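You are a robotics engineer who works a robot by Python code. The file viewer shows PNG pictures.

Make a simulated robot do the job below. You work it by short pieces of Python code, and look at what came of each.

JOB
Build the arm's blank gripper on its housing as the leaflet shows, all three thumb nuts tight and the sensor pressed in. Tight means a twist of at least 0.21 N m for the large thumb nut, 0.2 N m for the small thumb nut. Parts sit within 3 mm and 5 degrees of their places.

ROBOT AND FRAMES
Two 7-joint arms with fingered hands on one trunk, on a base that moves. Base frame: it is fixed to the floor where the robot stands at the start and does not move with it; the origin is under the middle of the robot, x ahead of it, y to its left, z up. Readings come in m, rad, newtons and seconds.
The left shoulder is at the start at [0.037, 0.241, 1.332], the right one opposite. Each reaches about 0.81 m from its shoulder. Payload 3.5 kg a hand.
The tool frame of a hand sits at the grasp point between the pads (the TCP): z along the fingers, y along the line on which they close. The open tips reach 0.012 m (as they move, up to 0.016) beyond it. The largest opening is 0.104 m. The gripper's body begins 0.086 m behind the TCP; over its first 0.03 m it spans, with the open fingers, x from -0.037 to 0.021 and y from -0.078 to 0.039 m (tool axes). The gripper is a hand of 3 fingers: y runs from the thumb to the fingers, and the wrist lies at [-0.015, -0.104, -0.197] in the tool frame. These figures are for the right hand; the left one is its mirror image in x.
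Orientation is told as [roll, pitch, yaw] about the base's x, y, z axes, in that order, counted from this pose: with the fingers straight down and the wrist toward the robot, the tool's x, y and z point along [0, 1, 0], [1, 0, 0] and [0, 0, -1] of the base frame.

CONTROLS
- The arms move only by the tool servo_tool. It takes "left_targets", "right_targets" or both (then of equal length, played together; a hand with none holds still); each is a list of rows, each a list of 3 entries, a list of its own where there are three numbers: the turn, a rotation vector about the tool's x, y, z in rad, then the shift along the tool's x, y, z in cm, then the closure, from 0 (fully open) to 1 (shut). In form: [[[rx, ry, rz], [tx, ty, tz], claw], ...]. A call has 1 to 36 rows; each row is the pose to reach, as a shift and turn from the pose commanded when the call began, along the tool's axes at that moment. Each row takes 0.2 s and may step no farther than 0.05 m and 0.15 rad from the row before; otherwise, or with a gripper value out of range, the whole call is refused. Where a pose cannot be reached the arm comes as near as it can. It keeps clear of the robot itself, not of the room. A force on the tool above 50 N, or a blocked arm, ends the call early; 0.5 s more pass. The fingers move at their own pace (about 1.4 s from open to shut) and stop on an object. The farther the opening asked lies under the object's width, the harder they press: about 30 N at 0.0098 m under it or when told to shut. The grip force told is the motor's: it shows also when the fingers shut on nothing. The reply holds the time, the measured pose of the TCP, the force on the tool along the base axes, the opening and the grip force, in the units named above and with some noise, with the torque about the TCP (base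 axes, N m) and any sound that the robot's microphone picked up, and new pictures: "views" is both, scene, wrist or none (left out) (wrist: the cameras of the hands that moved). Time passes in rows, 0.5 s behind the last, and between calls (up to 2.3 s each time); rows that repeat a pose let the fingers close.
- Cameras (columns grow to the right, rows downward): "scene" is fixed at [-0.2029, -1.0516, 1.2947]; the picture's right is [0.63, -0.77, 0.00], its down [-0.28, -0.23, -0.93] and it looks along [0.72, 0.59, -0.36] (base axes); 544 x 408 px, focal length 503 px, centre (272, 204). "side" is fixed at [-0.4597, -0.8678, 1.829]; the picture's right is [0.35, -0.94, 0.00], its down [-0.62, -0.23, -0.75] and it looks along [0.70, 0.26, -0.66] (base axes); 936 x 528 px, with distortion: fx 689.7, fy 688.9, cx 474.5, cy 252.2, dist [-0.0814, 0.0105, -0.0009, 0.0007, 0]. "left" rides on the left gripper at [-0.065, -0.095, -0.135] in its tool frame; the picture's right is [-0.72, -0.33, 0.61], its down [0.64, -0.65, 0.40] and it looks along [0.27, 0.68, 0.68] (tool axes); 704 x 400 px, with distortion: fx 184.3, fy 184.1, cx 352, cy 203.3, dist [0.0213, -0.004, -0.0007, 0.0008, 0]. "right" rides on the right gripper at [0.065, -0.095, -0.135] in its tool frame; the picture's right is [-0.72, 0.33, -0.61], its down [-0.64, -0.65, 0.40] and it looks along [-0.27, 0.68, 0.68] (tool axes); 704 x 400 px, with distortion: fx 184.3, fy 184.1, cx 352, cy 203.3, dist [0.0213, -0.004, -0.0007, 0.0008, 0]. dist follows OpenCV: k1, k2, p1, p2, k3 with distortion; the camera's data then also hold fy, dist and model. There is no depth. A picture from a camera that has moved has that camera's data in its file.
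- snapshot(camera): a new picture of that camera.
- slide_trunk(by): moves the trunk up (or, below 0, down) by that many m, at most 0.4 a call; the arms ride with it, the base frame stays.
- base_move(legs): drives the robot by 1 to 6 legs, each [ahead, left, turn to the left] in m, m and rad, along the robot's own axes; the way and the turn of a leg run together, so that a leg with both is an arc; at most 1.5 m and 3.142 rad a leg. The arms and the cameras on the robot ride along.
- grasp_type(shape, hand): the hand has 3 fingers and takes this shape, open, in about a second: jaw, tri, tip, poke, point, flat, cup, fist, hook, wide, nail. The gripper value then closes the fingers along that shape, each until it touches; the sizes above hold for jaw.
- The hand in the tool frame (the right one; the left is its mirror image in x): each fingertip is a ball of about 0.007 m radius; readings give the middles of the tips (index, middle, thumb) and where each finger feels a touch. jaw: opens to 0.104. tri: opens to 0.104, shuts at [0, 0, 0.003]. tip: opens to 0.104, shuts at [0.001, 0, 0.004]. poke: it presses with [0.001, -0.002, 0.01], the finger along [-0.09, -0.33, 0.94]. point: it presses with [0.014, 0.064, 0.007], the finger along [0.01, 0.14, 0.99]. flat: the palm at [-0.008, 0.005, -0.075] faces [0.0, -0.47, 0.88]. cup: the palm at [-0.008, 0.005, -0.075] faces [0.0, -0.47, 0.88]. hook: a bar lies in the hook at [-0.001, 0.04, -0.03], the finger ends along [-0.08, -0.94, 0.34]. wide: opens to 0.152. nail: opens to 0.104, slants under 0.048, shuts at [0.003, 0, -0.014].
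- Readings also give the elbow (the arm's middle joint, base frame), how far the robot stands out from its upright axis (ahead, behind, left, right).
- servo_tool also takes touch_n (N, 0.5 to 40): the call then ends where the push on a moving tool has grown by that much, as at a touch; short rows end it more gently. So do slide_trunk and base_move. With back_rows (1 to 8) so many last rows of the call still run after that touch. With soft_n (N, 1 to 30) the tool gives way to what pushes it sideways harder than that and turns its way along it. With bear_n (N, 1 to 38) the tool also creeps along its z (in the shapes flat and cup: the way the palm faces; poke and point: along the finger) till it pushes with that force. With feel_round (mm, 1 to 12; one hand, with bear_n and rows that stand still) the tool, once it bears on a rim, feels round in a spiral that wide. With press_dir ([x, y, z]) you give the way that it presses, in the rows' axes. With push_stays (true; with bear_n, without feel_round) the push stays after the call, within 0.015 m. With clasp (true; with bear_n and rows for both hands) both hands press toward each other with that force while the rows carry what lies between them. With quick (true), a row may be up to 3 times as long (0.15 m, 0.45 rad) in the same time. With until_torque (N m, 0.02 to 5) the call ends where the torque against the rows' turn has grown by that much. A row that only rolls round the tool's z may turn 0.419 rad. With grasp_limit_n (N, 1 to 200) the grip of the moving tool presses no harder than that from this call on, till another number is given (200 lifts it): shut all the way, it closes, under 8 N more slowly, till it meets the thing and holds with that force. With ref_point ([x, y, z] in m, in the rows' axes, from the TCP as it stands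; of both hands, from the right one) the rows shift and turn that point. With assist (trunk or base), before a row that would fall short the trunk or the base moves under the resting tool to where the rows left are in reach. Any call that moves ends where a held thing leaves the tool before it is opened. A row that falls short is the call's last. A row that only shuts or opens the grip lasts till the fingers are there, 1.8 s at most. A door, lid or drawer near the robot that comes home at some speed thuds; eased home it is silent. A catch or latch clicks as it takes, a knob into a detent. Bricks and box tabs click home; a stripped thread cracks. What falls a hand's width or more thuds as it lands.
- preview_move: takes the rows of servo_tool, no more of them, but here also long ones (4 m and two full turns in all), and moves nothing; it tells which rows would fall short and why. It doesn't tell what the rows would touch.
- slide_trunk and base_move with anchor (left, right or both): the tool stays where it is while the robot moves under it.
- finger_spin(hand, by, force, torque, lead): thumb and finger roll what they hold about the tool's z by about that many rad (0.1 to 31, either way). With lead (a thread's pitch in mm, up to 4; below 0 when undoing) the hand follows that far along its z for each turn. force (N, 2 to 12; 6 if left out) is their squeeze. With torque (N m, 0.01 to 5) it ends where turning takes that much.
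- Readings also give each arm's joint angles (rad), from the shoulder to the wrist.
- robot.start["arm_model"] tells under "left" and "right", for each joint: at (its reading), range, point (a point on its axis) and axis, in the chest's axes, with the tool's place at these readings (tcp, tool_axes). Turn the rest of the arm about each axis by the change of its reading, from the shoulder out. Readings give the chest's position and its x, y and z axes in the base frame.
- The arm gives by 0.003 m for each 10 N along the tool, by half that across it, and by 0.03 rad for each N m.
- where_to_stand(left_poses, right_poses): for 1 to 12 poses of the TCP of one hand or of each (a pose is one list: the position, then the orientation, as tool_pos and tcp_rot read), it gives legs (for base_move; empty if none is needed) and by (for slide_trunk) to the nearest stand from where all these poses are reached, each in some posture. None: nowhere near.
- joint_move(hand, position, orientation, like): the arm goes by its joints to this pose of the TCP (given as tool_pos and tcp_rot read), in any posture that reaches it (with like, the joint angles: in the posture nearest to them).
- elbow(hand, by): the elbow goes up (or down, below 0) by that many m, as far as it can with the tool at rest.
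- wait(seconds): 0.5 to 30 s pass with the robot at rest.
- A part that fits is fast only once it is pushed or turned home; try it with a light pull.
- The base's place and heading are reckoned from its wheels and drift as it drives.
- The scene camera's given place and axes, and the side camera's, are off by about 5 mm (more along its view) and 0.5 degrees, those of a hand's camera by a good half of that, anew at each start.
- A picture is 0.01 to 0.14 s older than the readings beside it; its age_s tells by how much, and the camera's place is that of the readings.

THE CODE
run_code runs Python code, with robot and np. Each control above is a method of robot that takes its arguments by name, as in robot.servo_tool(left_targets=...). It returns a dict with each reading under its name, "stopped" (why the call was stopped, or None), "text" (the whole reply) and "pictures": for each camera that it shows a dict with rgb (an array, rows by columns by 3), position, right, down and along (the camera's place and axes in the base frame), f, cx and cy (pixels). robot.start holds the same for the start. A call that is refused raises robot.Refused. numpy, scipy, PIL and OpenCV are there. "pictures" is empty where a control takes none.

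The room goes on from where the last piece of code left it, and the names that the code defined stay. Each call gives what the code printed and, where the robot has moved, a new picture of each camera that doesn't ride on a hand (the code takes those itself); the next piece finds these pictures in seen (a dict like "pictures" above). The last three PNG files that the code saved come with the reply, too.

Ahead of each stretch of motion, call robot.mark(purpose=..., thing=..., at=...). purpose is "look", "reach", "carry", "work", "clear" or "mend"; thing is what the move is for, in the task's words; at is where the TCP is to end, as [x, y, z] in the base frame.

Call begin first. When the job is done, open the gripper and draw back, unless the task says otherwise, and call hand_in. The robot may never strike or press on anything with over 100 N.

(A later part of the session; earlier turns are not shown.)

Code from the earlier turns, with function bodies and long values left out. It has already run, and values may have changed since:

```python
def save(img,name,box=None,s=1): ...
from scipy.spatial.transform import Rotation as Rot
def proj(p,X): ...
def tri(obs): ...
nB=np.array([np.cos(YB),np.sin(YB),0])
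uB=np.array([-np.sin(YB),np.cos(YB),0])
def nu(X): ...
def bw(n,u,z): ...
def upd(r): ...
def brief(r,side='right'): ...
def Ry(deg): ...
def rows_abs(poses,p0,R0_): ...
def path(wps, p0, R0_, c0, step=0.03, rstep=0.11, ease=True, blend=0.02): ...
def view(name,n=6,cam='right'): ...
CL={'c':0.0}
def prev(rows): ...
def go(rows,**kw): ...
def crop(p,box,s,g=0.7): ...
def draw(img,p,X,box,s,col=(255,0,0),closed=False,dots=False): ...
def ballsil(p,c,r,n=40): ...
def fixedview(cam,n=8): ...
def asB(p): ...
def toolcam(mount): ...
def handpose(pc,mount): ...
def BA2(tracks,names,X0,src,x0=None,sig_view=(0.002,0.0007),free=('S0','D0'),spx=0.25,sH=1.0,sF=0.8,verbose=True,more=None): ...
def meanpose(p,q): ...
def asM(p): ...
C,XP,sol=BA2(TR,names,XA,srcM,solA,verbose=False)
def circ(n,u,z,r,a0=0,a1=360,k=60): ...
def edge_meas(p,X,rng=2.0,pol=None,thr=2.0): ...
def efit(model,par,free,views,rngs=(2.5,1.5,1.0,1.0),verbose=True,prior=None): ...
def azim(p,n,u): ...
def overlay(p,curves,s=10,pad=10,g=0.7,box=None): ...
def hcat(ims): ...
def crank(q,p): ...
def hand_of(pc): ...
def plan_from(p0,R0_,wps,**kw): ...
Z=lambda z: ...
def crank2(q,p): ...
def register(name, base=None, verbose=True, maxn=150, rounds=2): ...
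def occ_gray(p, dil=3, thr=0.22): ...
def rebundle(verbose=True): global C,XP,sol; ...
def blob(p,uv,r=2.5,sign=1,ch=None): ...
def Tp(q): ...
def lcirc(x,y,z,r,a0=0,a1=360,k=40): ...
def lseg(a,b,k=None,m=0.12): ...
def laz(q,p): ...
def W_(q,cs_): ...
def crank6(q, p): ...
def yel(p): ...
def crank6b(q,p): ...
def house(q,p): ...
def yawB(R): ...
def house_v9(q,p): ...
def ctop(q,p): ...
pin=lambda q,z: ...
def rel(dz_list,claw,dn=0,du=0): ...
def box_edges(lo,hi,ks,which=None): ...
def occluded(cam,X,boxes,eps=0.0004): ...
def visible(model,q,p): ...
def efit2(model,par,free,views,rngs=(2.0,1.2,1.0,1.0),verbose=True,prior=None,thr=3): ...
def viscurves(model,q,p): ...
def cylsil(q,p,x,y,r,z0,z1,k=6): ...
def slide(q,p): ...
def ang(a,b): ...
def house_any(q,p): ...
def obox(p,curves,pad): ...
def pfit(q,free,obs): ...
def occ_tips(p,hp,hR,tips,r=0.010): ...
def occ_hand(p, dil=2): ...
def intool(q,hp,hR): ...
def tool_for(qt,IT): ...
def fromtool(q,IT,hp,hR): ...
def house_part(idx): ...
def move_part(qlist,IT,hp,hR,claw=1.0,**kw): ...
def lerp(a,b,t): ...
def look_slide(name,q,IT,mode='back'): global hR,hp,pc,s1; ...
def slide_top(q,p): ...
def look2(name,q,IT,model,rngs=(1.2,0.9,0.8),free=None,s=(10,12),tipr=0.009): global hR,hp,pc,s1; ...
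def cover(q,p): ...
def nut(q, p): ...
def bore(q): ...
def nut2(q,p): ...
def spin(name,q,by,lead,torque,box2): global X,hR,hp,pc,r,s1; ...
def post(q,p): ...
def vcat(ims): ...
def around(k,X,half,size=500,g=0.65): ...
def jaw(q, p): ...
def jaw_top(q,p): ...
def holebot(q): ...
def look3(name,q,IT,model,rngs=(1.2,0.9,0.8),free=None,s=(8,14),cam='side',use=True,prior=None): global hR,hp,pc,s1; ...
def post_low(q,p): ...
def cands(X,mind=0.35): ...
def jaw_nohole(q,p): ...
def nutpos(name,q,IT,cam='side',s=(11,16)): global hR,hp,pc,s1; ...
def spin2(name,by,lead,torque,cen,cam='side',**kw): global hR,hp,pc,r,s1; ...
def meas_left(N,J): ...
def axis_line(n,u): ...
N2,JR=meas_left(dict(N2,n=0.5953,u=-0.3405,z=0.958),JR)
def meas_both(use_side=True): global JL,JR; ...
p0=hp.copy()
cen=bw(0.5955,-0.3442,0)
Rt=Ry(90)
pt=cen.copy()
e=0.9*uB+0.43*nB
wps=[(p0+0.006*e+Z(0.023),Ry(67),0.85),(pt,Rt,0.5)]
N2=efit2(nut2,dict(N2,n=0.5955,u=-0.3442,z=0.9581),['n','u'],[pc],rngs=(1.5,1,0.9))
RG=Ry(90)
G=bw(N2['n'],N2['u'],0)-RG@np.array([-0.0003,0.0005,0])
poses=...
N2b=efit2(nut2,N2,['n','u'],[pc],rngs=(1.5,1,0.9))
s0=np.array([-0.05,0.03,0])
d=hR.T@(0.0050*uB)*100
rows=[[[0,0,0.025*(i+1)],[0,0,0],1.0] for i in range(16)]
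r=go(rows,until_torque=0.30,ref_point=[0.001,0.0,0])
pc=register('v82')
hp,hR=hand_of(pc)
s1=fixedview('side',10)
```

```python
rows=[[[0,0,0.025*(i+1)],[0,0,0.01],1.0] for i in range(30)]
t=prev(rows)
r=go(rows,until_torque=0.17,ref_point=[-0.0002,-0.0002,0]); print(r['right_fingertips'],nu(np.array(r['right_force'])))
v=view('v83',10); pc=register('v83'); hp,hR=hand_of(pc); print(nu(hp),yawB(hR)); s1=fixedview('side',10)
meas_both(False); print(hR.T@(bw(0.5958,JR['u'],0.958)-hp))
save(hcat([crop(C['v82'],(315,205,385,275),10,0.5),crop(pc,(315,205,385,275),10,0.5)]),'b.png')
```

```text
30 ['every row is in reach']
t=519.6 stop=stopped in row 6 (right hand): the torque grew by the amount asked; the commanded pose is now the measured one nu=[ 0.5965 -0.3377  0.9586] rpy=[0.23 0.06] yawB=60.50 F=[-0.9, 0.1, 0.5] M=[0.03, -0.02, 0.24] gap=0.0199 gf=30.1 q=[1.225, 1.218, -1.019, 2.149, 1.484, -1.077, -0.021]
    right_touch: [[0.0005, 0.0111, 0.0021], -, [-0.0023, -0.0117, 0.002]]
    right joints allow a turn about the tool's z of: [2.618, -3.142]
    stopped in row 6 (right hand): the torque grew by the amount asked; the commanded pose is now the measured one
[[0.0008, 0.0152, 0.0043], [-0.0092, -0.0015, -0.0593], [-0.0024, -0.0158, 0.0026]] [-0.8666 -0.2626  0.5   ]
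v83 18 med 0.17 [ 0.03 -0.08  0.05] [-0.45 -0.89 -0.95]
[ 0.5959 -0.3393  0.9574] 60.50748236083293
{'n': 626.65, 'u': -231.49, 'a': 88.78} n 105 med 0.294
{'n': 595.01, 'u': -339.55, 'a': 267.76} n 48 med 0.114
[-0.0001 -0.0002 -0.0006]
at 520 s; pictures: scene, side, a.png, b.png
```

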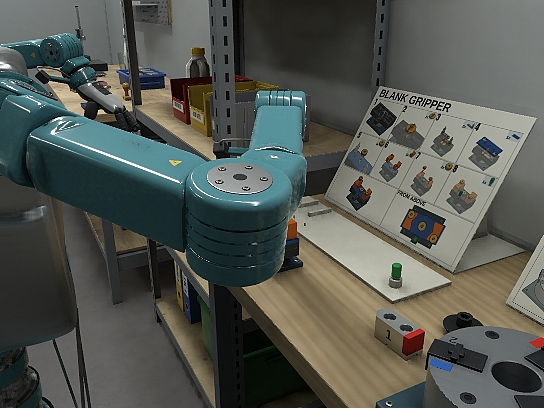

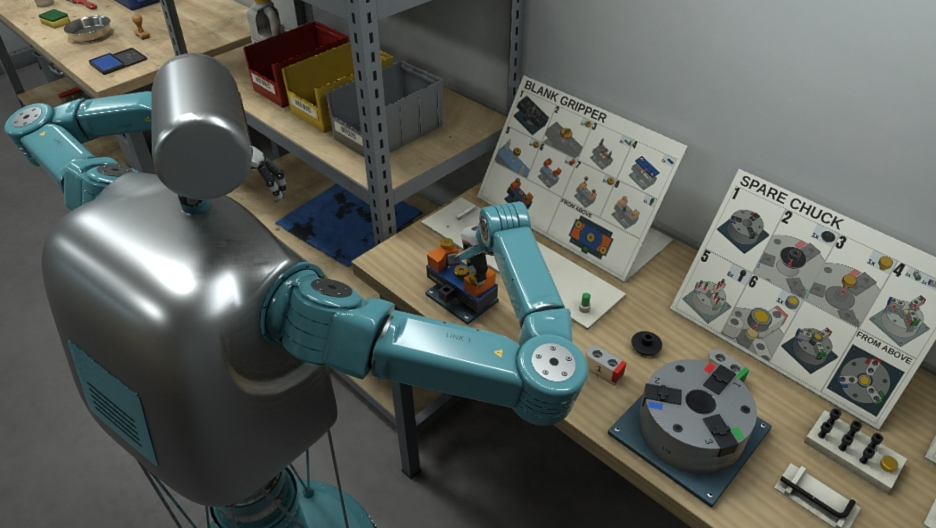

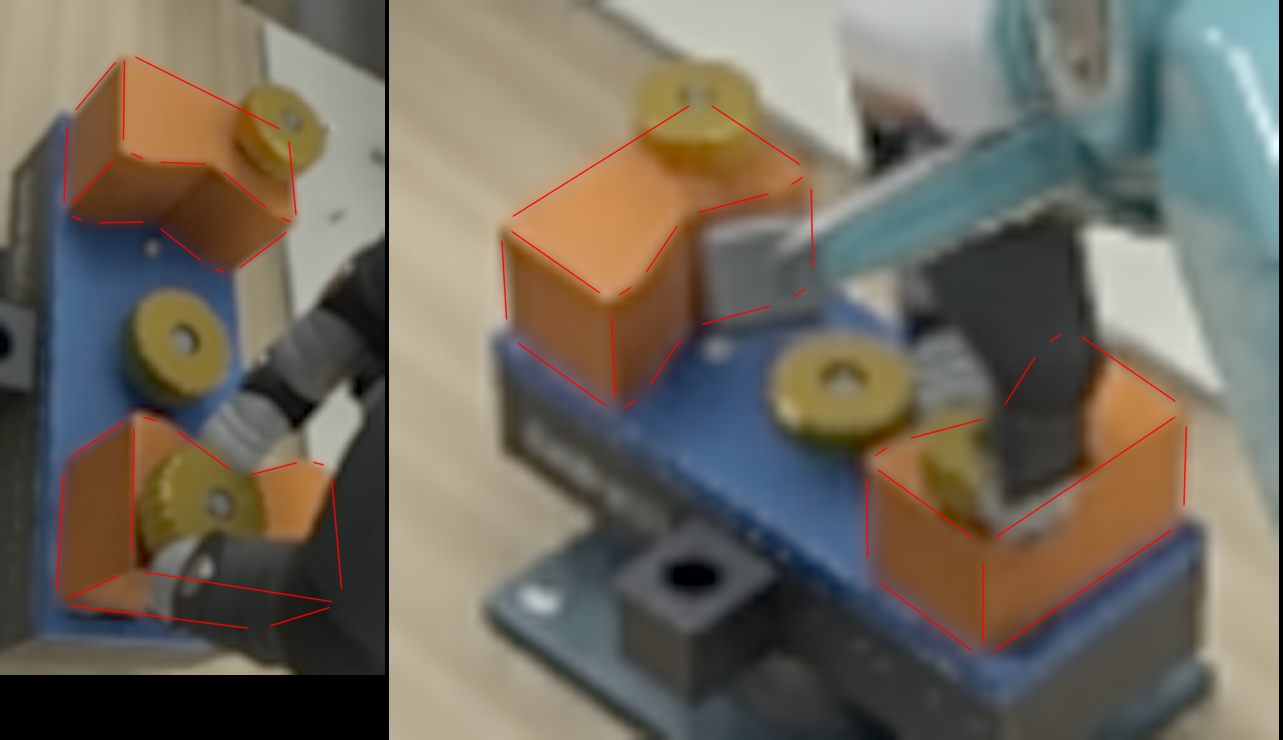

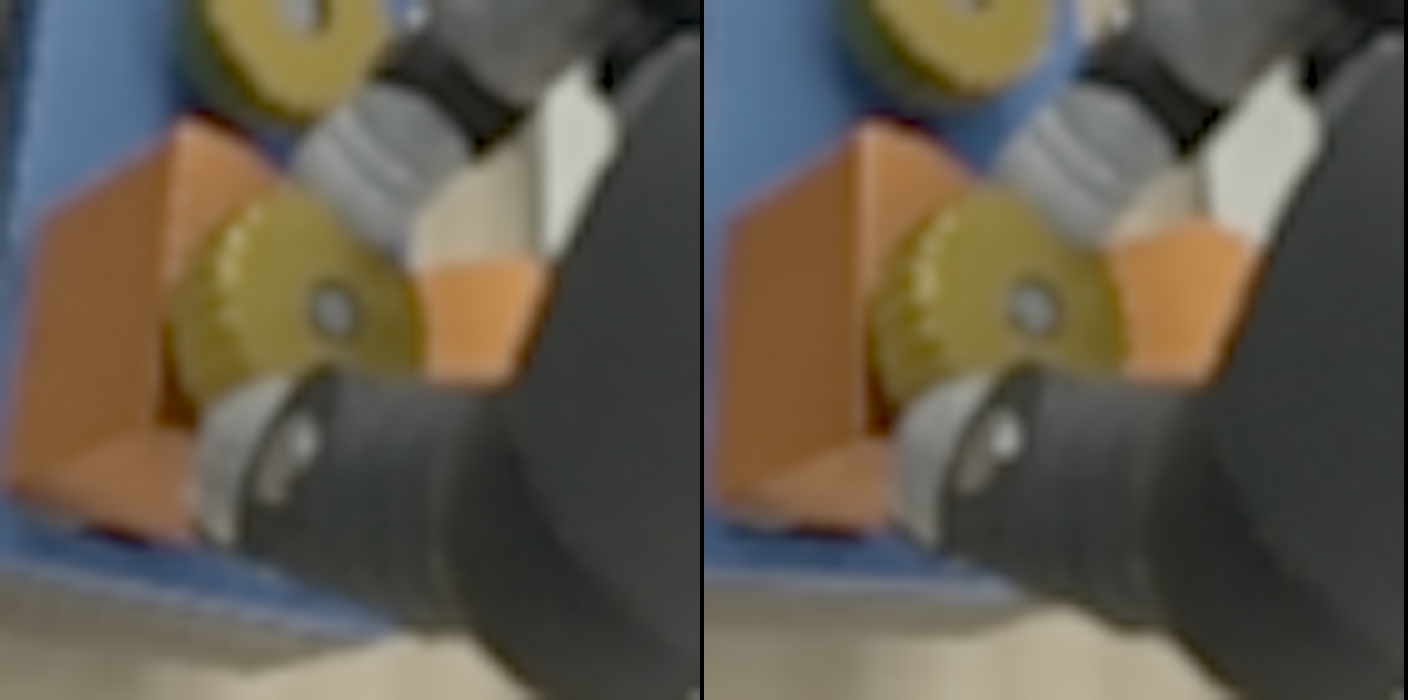

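```python
rows=[[[0,0,a],[0,0,0],1.0] for a in (0.018,0.036,0.054,0.07)]
r=go(rows,ref_point=[-0.0002,-0.0002,0]); print(r['right_fingertips'],nu(np.array(r['right_force'])))
v=view('v84',10); pc=register('v84'); hp,hR=hand_of(pc); print(nu(hp),yawB(hR)); s1=fixedview('side',10)
meas_both(False)
```

```text
t=520.6 stop=None nu=[ 0.5964 -0.3379  0.9586] rpy=[ 0.17 -0.11] yawB=56.89 F=[0.1, -0.9, 0.3] M=[-0.02, 0.0, 0.31] gap=0.0199 gf=29.8 q=[1.222, 1.227, -1.021, 2.175, 1.433, -1.073, 0.07]
    right_touch: [[0.0005, 0.0103, 0.0031], -, [-0.0007, -0.0115, 0.0025]]
    right joints allow a turn about the tool's z of: [2.443, -3.316]
[[0.0021, 0.0151, 0.0036], [-0.0092, -0.0015, -0.0593], [-0.0024, -0.0159, 0.0013]] [ 0.4465 -0.7878  0.3   ]
v84 27 med 0.1 [ 0.08 -0.09  0.04] [-0.26 -0.41 -1.4 ]
[ 0.5959 -0.3393  0.9571] 56.95302705612529
{'n': 626.53, 'u': -231.67, 'a': 88.8} n 105 med 0.267
{'n': 594.85, 'u': -339.52, 'a': 267.71} n 49 med 0.142
at 521 s; pictures: scene, side, a.png
```

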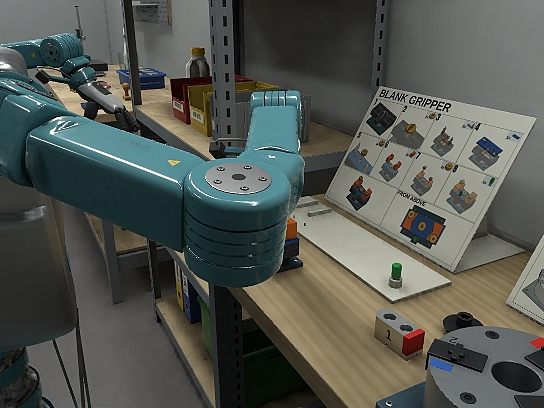

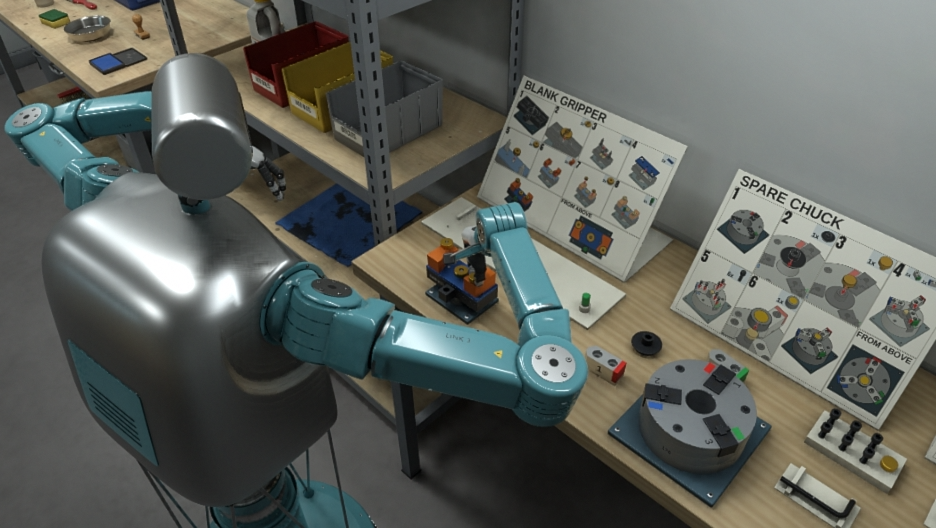

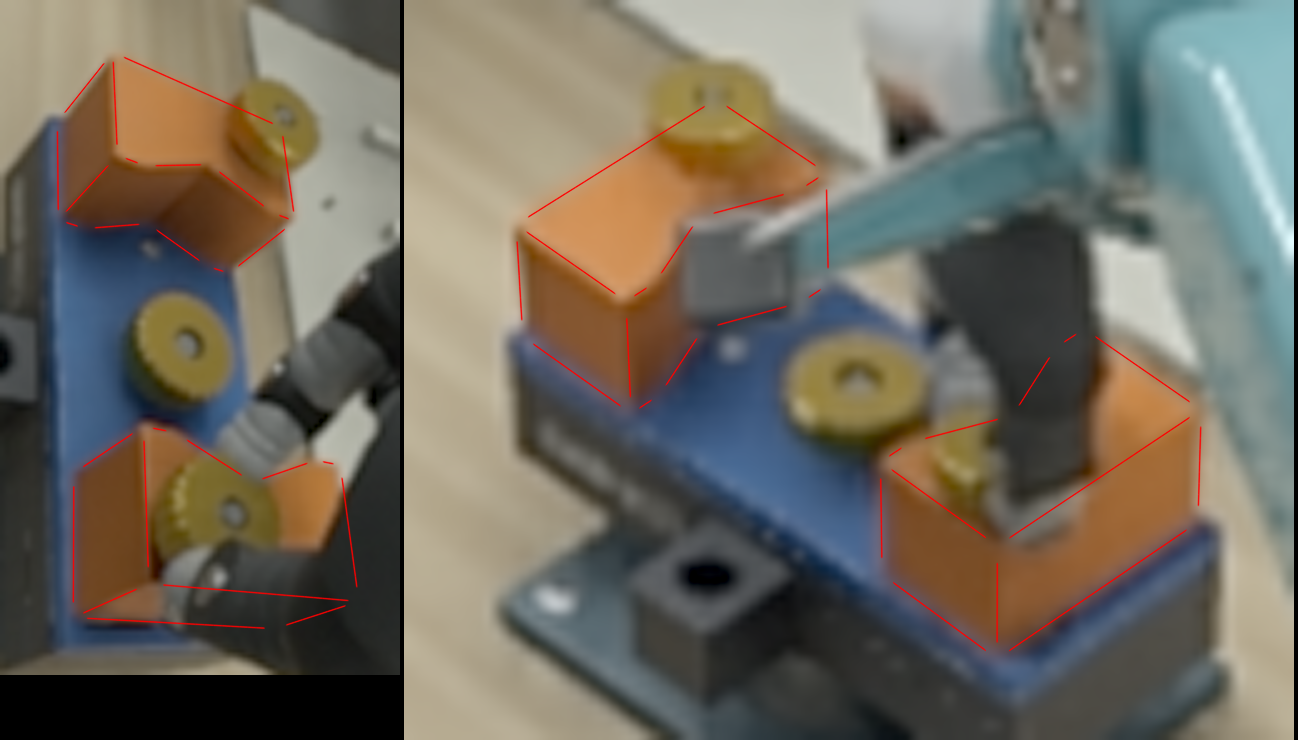

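```python
def sensor(q,p):  # origin: middle of the top face
    a=laz(q,p); R_=q['R']
    return [lcirc(0,0,-0.0006,R_-0.0005,a+100,a+260,24),lcirc(0,0,-q['h'],R_,a-75,a+75,20)]+cylsil(q,p,0,0,R_,-q['h']+0.001,-0.002,10),[]
SE=dict(n=0.748,u=-0.488,z=0.900,a=0,an=0,au=0,R=0.008,h=0.022)
def topc(k):
    p=C[k]; a=p['rgbf']; m=(a[...,1]>1.35*a[...,0])&(a[...,1]>1.15*a[...,2])
    uv=proj(p,bw(0.748,-0.488,0.889))[0]; Y,X=np.nonzero(m); ok=np.hypot(X-uv[0],Y-uv[1])<40; return np.array([X[ok].mean(),Y[ok].mean()])
X,e=tri([(C[k],topc(k)) for k in ['v65','v66','SS','v14','v13']]); print(nu(X),e)
SE.update(n=nu(X)[0],u=nu(X)[1],z=nu(X)[2]+0.0105)
vs=[C[k] for k in ['v65','v66','SS','v14','v13','v15','v4b']]
SE=efit2(sensor,SE,['n','u','z','R','h'],vs,rngs=(2.5,1.5,1,1))
SE=efit2(sensor,SE,['n','u','z','R','h','an','au'],vs,rngs=(1,1))
save(hcat([overlay(C[k],viscurves(sensor,SE,C[k]),s,pd,0.6) for k,s,pd in (('v65',9,14),('SS',12,14),('v14',10,16))]),'a.png')
save(hcat([crop(C['v65'],(200,120,420,260),4,0.7),crop(C['v66'],(200,120,420,260),4,0.7)]),'b.png')
```

```text
[ 0.7504 -0.4858  0.8879] [array([-0.5, -0.3]), array([-0.2, -0.4]), array([-0.5,  0.7]), array([ 0.8, -0.7]), array([ 0.6, -0.5])]
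{'n': 750.27, 'u': -486.18, 'z': 897.78, 'R': 7.68, 'h': 25.07} n 431 med 0.227
{'n': 750.14, 'u': -486.24, 'z': 897.77, 'R': 7.7, 'h': 25.04, 'an': 0.26, 'au': -0.53} n 430 med 0.225
at 521 s; pictures: a.png, b.png
```

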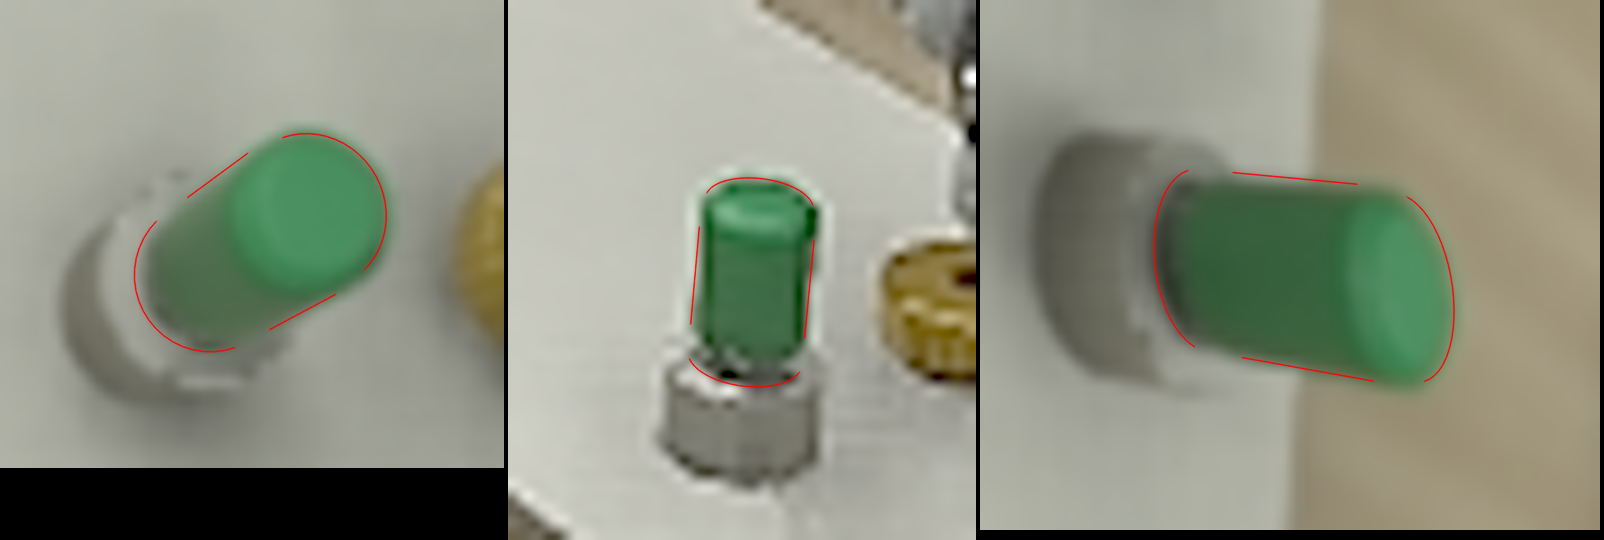

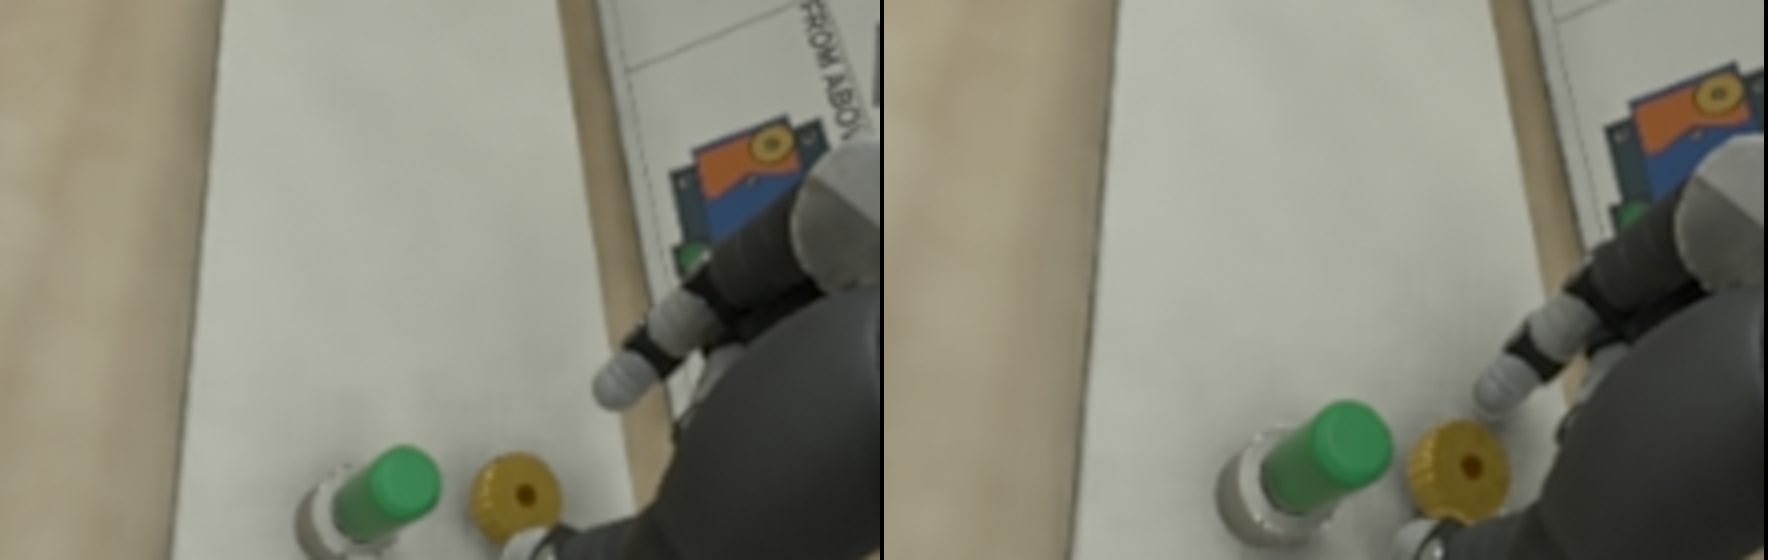

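```python
sc=fixedview('scene',16)
best=[]
for nm,uv in (('step8',(460,195)),('final',(358,192))):
    pass
ims=[crop(sc,(435,160,495,220),9,0.7),crop(sc,(335,168,385,218),10,0.7)]
ims+= [crop(C['v13'],(190,25,290,125),5,0.7),crop(C['v14'],(150,0,450,200),3,0.7)]
save(vcat([hcat(ims[:3]),ims[3]]),'a.png')
SK=dict(n=0.5702,u=-0.2856,z=0.904,a=0,an=0,au=0,R=0.0065,w=0.0105)
def socket(q,p):
    w=q['w']; return [lcirc(0,0,0,q['R'],k=28)]+[lseg((-w,-w,0),(-w,w,0),8,.15),lseg((-w,w,0),(w,w,0),8,.15),lseg((-w,-w,0),(w,-w,0),8,.15)],[]
ks=['v74','v64','v41','v39','v79','v68','v83','v53']
SK=efit2(socket,SK,['n','u','z','R','w'],[C[k] for k in ks],rngs=(2,1.2,1,1))
save(vcat([hcat([overlay(C[k],viscurves(socket,SK,C[k]),8,10,0.5) for k in kk]) for kk in (ks[:4],ks[4:])]),'b.png')
```

```text
{'n': 570.29, 'u': -285.54, 'z': 903.55, 'R': 6.39, 'w': 11.1} n 386 med 0.158
at 521 s; pictures: a.png, b.png
```

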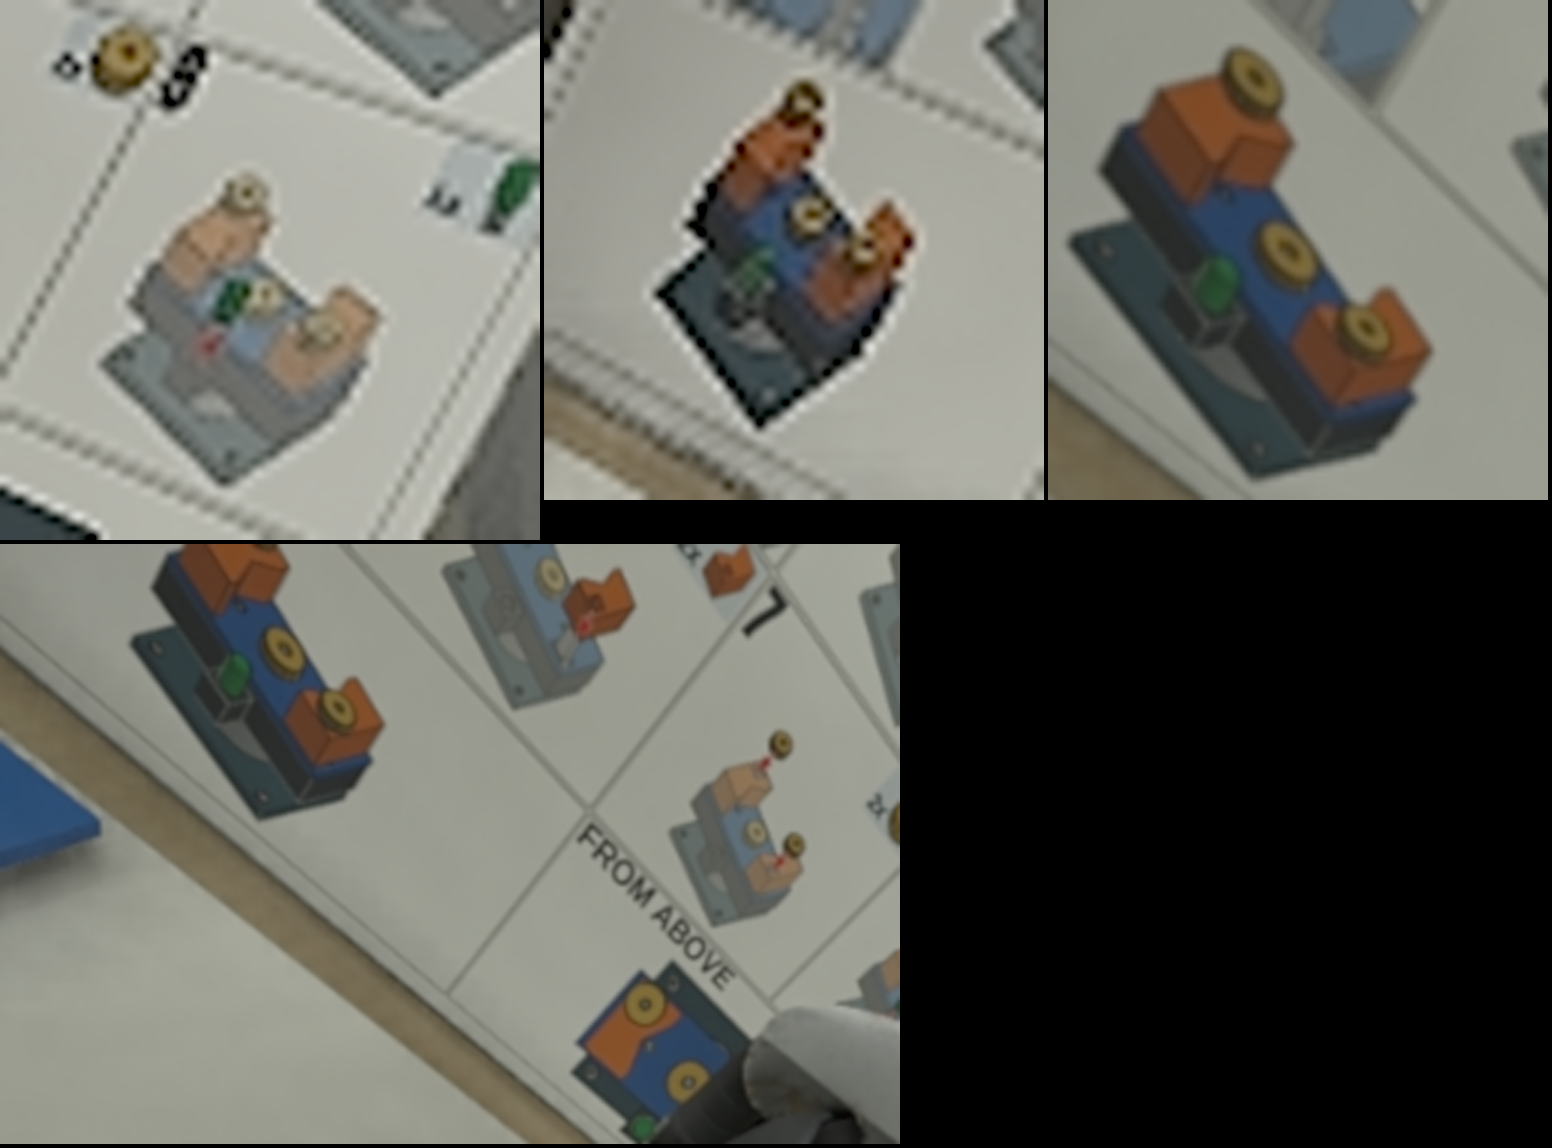

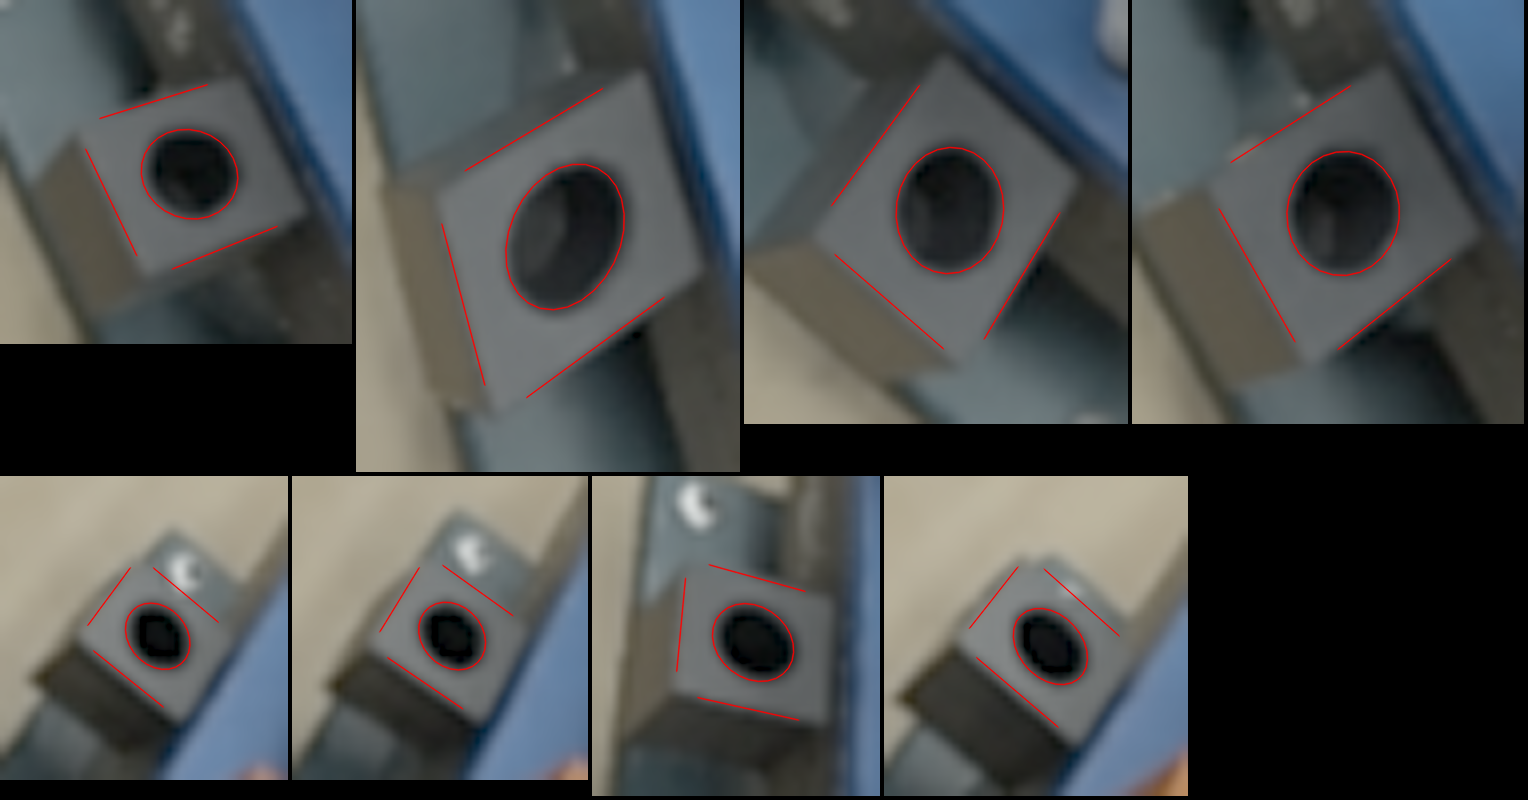

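```python
SE=dict(SE,an=0,au=0,n=0.7503,u=-0.4862,R=0.0076,h=0.0218)
RG=Ry(65); GS=bw(SE['n'],SE['u'],SE['z']-0.0045)-RG@np.array([-0.0002,0.0,0])
rows=[[[0,0,0],[0,0,0],0.66]]; CL['c']=0.66
wps=[(hp+Z(0.030),hR,0.66),(bw(0.69,-0.43,0.975),Ry(62),0.66),(GS+Z(0.027),RG,0.66)]
rows+=plan_from(hp,hR,wps,step=0.035,blend=0.015)
for x in rows: print(nu(hp+hR@np.array(x[1])/100),round(yawB(hR@Rot.from_rotvec(x[0]).as_matrix())))
t=prev(rows)
if 'every row' in t['text']:
    robot.mark(purpose='reach',thing='sensor',at=list(map(float,GS)))
    r=go(rows); print(r['right_fingertips'])
    v=view('v85',8); pc=register('v85'); hp,hR=hand_of(pc); print(nu(hp),yawB(hR)); occ_hand(pc,0)
    s1=fixedview('scene',8); occ_tips(s1,hp,hR,pc['tips'],0.010)
    SEb=efit2(sensor,SE,['n','u'],[pc],rngs=(2,1.2,1))
    SEc=efit2(sensor,SE,['n','u','z','R','h'],[pc,s1],rngs=(2,1.2,1))
    save(hcat([overlay(pc,viscurves(sensor,SEb,pc),10,25,0.65),overlay(s1,viscurves(sensor,SEb,s1),12,20,0.65)]),'a.png')
```

```text
[ 0.5959 -0.3393  0.9571] 57
[ 0.5961 -0.3394  0.9732] 57
[ 0.6094 -0.3523  0.9854] 58
[ 0.6327 -0.3747  0.9824] 59
[ 0.656  -0.3972  0.9794] 60
[ 0.6793 -0.4197  0.9764] 61
[ 0.7007 -0.44    0.9653] 63
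[ 0.7204 -0.4584  0.9473] 64
[ 0.7402 -0.4769  0.9293] 65
[ 0.7501 -0.4861  0.9203] 65
10 ['every row is in reach']
t=523.8 stop=None nu=[ 0.7487 -0.4879  0.9214] rpy=[0.06 0.46] yawB=64.51 F=[0.2, 0.2, -0.5] M=[0.02, 0.02, -0.04] gap=0.033 gf=0.1 q=[1.265, 0.997, -0.927, 1.136, 1.759, -1.299, -0.965]
    right joints allow a turn about the tool's z of: [3.491, -0.524]
[[-0.0003, 0.0254, 0.0039], [-0.0077, -0.0043, -0.0474], [0.0005, -0.027, 0.0039]]
v85 252 med 0.1 [ 0.1  -0.12 -0.  ] [-0.15 -0.14 -0.78]
[ 0.7486 -0.489   0.9212] 64.42511306523788
{'n': 750.64, 'u': -486.24} n 52 med 0.149
{'n': 751.23, 'u': -485.88, 'z': 897.16, 'R': 7.57, 'h': 25.31} n 104 med 0.121
at 524 s; pictures: scene, side, a.png
```

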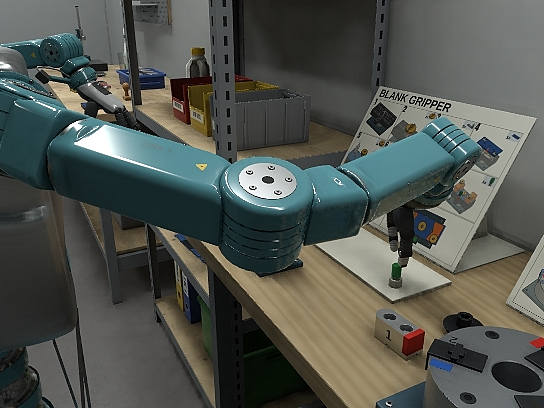

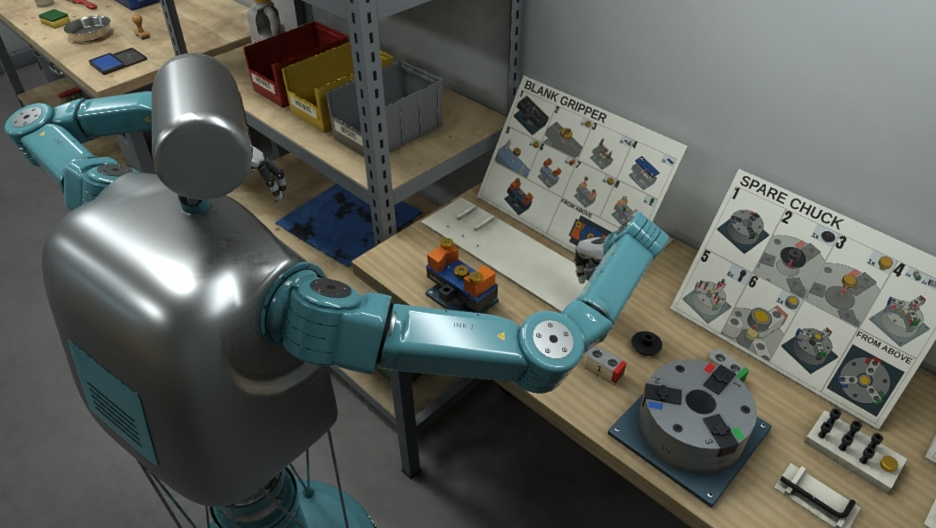

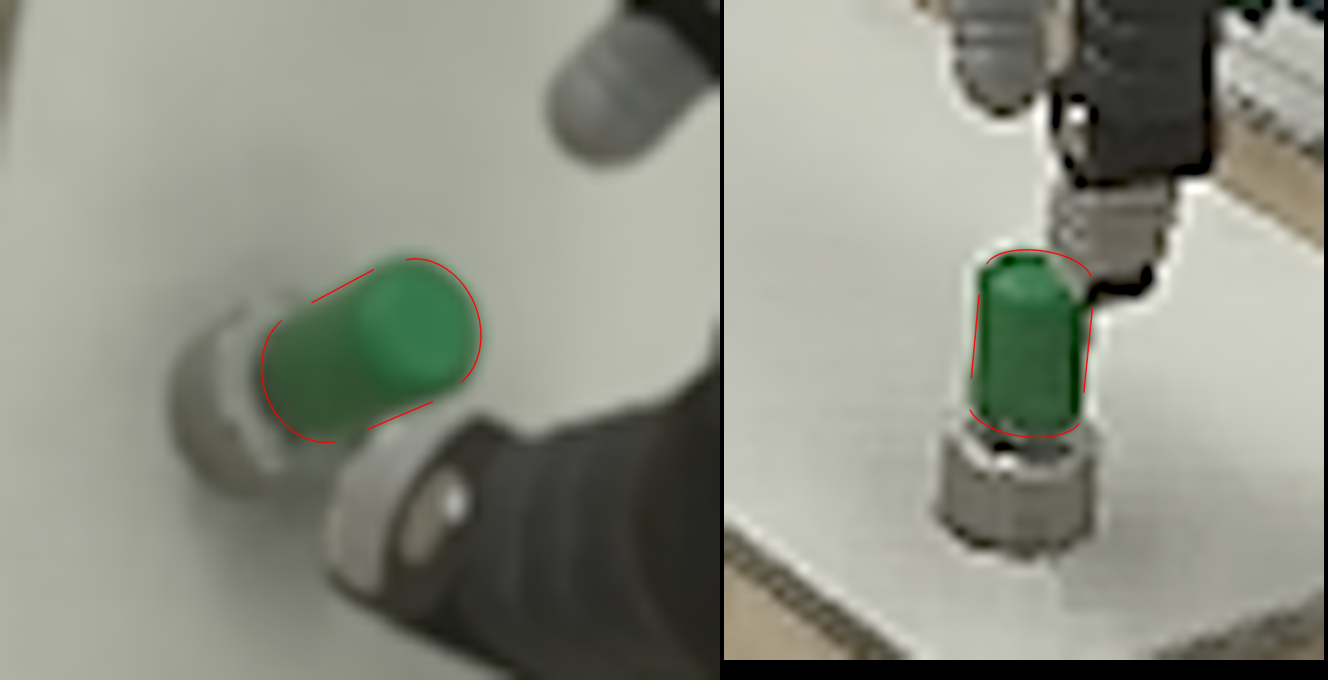

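```python
SE=SEb; RG=Ry(65); GS=bw(SE['n'],SE['u'],SE['z']-0.0045)-RG@np.array([0.0002,0.0,0])
poses=[(GS+Z(0.019),RG,0.66),(GS+Z(0.009),RG,0.68),(GS+Z(0.002),RG,0.72),(GS,RG,0.75)]
r=go(rows_abs(poses,hp,hR)); print(r['right_fingertips'])
v=view('v86',8); pc=register('v86'); hp,hR=hand_of(pc); print(nu(hp),yawB(hR)); occ_hand(pc,0)
s1=fixedview('scene',8); occ_tips(s1,hp,hR,pc['tips'],0.010)
SEb=efit2(sensor,SE,['n','u'],[pc],rngs=(1.5,1,1)); print(intool(SEb,hp,hR)[0])
save(hcat([overlay(pc,viscurves(sensor,SEb,pc),10,25,0.65),overlay(s1,viscurves(sensor,SEb,s1),12,20,0.65)]),'a.png')
```

```text
t=525.1 stop=None nu=[ 0.7489 -0.4853  0.8937] rpy=[-0.11 -0.06] yawB=64.91 F=[-0.2, -0.1, 0.0] M=[0.02, 0.02, -0.01] gap=0.0253 gf=0.0 q=[1.237, 0.983, -0.969, 1.108, 1.789, -1.234, -1.018]
    right joints allow a turn about the tool's z of: [3.316, -0.524]
[[0.0001, 0.0193, 0.0036], [-0.0084, -0.0045, -0.0467], [0.0003, -0.0207, 0.0033]]
v86 252 med 0.09 [ 0.01 -0.14 -0.04] [ 1.14  0.57 -0.57]
[ 0.75   -0.485   0.8932] 64.90097905054873
{'n': 750.3, 'u': -486.26} n 33 med 0.099
[-0.0008 -0.001  -0.0046]
at 525 s; pictures: scene, side, a.png
```

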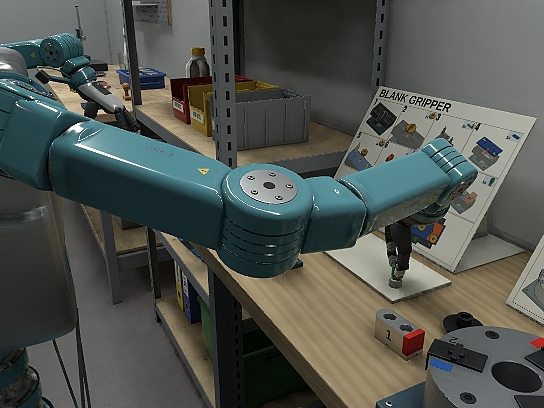

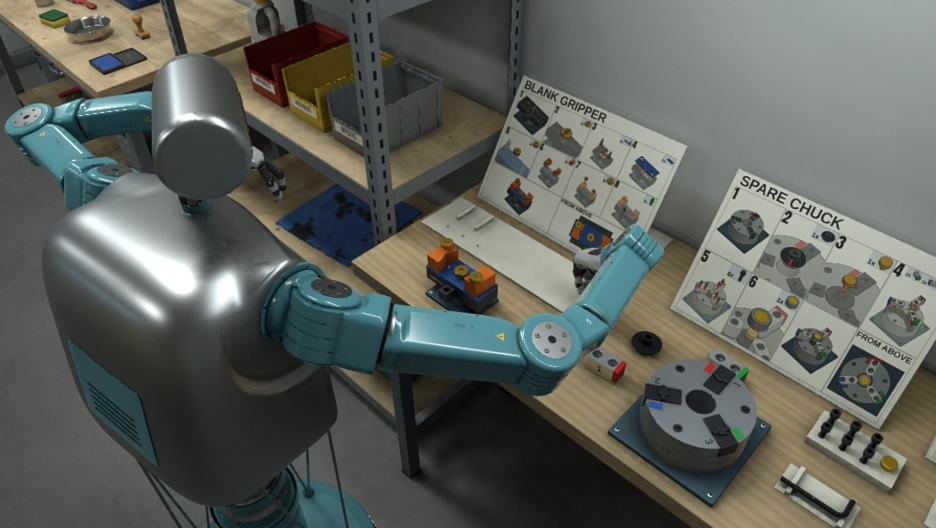

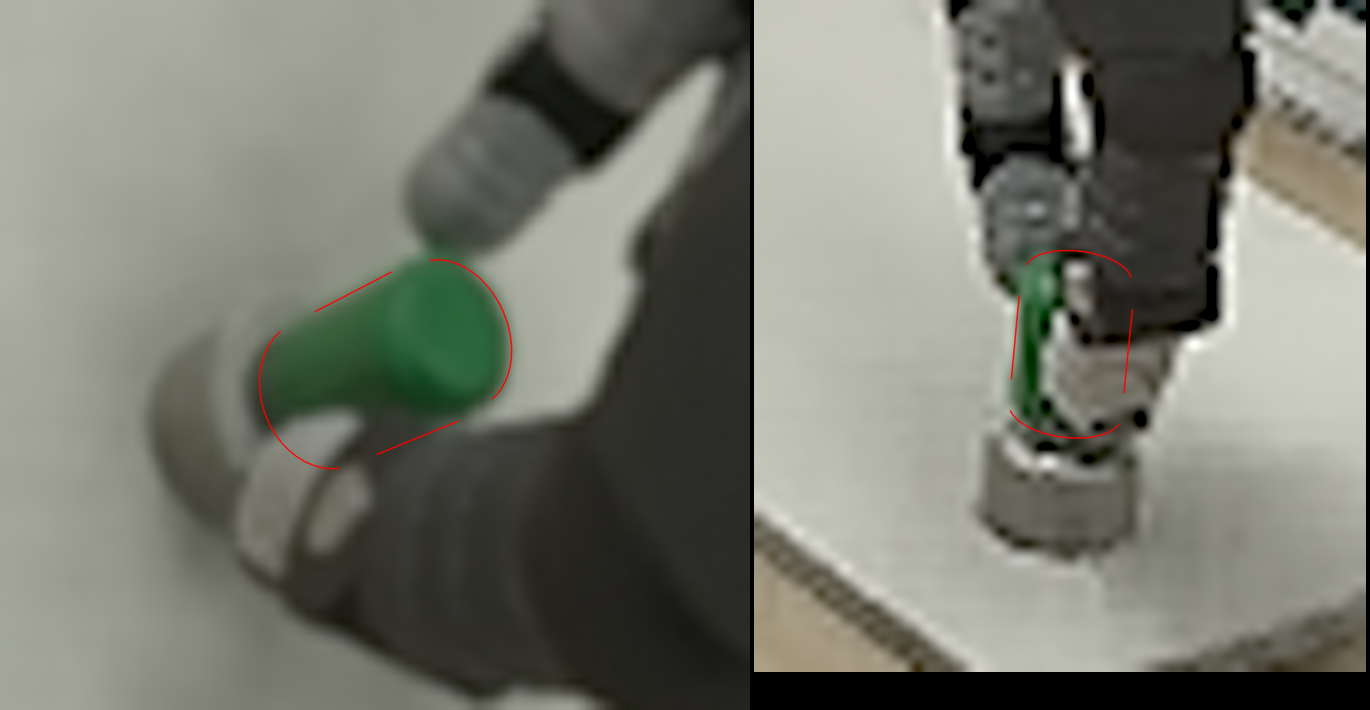

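```python
SE=SEb; s0=[-0.08,-0.08,0]
r=go([[[0,0,0],s0,0.80],[[0,0,0],s0,0.84],[[0,0,0],s0,1.0]],grasp_limit_n=12); print(r['right_fingertips'])
v=view('v87',8); pc=register('v87'); hp,hR=hand_of(pc); print(nu(hp),yawB(hR)); occ_hand(pc,0)
SEb=efit2(sensor,SE,['n','u','an','au'],[pc],rngs=(1.5,1,1),prior={'an':(0,2),'au':(0,2)}); IT=intool(SEb,hp,hR); print(IT[0])
save(overlay(pc,viscurves(sensor,SEb,pc),10,25,0.65),'b.png')
if 0.008<r['right_finger_gap']<0.018 and r['right_gripper_force']>3:
    robot.mark(purpose='carry',thing='sensor',at=list(map(float,bw(0.5703,-0.2855,0.921))))
    r=go(rows_abs([(hp+Z(z),hR,1.0) for z in (0.003,0.008,0.016,0.026,0.036)],hp,hR)); print(r['right_fingertips'])
    SE,IT=look3('v88',SEb,IT,sensor,cam='scene',free=['n','u','z','an','au'],s=(10,12),prior={'z':0.0005}); print(IT[0])
    save(hcat([overlay(pc,viscurves(sensor,SE,pc),10,25,0.6),overlay(s1,viscurves(sensor,SE,s1),12,24,0.6)]),'a.png')
```

```text
t=526.7 stop=None nu=[ 0.7509 -0.486   0.8934] rpy=[-0.11 -0.11] yawB=64.91 F=[0.4, 1.5, 0.2] M=[0.02, 0.0, 0.0] gap=0.0165 gf=12.3 q=[1.237, 0.981, -0.969, 1.103, 1.791, -1.236, -1.023]
    right_touch: [[0.0002, 0.0071, 0.002], -, [0.0004, -0.0078, 0.003]]
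    right joints allow a turn about the tool's z of: [3.316, -0.524]
[[0.0014, 0.012, 0.0034], [-0.009, -0.0033, -0.0556], [0.0002, -0.0125, 0.0016]]
v87 251 med 0.09 [-0.01 -0.12 -0.04] [-0.25  0.27 -0.1 ]
[ 0.7506 -0.4862  0.8931] 64.90928678263917
{'n': 752.59, 'u': -485.1, 'an': -12.06, 'au': 14.95} n 33 med 0.159
[-0.0013  0.0018 -0.0047]
t=528.1 stop=None nu=[ 0.7494 -0.4859  0.9298] rpy=[-0.23 -0.11] yawB=64.91 F=[-0.3, -0.8, 0.4] M=[-0.02, 0.03, -0.02] gap=0.0164 gf=11.9 q=[1.299, 0.997, -0.951, 1.134, 1.777, -1.302, -0.967]
    right_touch: [[0.0005, 0.007, 0.0029], -, [0.0001, -0.0083, 0.0021]]
    right joints allow a turn about the tool's z of: [3.316, -0.524]
[[0.0014, 0.012, 0.0034], [-0.0098, -0.0017, -0.0594], [0.0002, -0.0125, 0.0016]]
v88 244 med 0.1 [-0.   -0.08  0.03] [ 0.83  0.36 -0.93]
pred {'n': 752.53, 'u': -484.91, 'z': 934.19, 'a': -0.04, 'an': -12.07, 'au': 14.94}
{'n': 750.78, 'u': -485.63, 'z': 934.11, 'an': -2.78, 'au': -0.76} n 47 med 0.173
[-0.0001  0.0004 -0.0046]
at 528 s; pictures: scene, side, b.png, a.png
```

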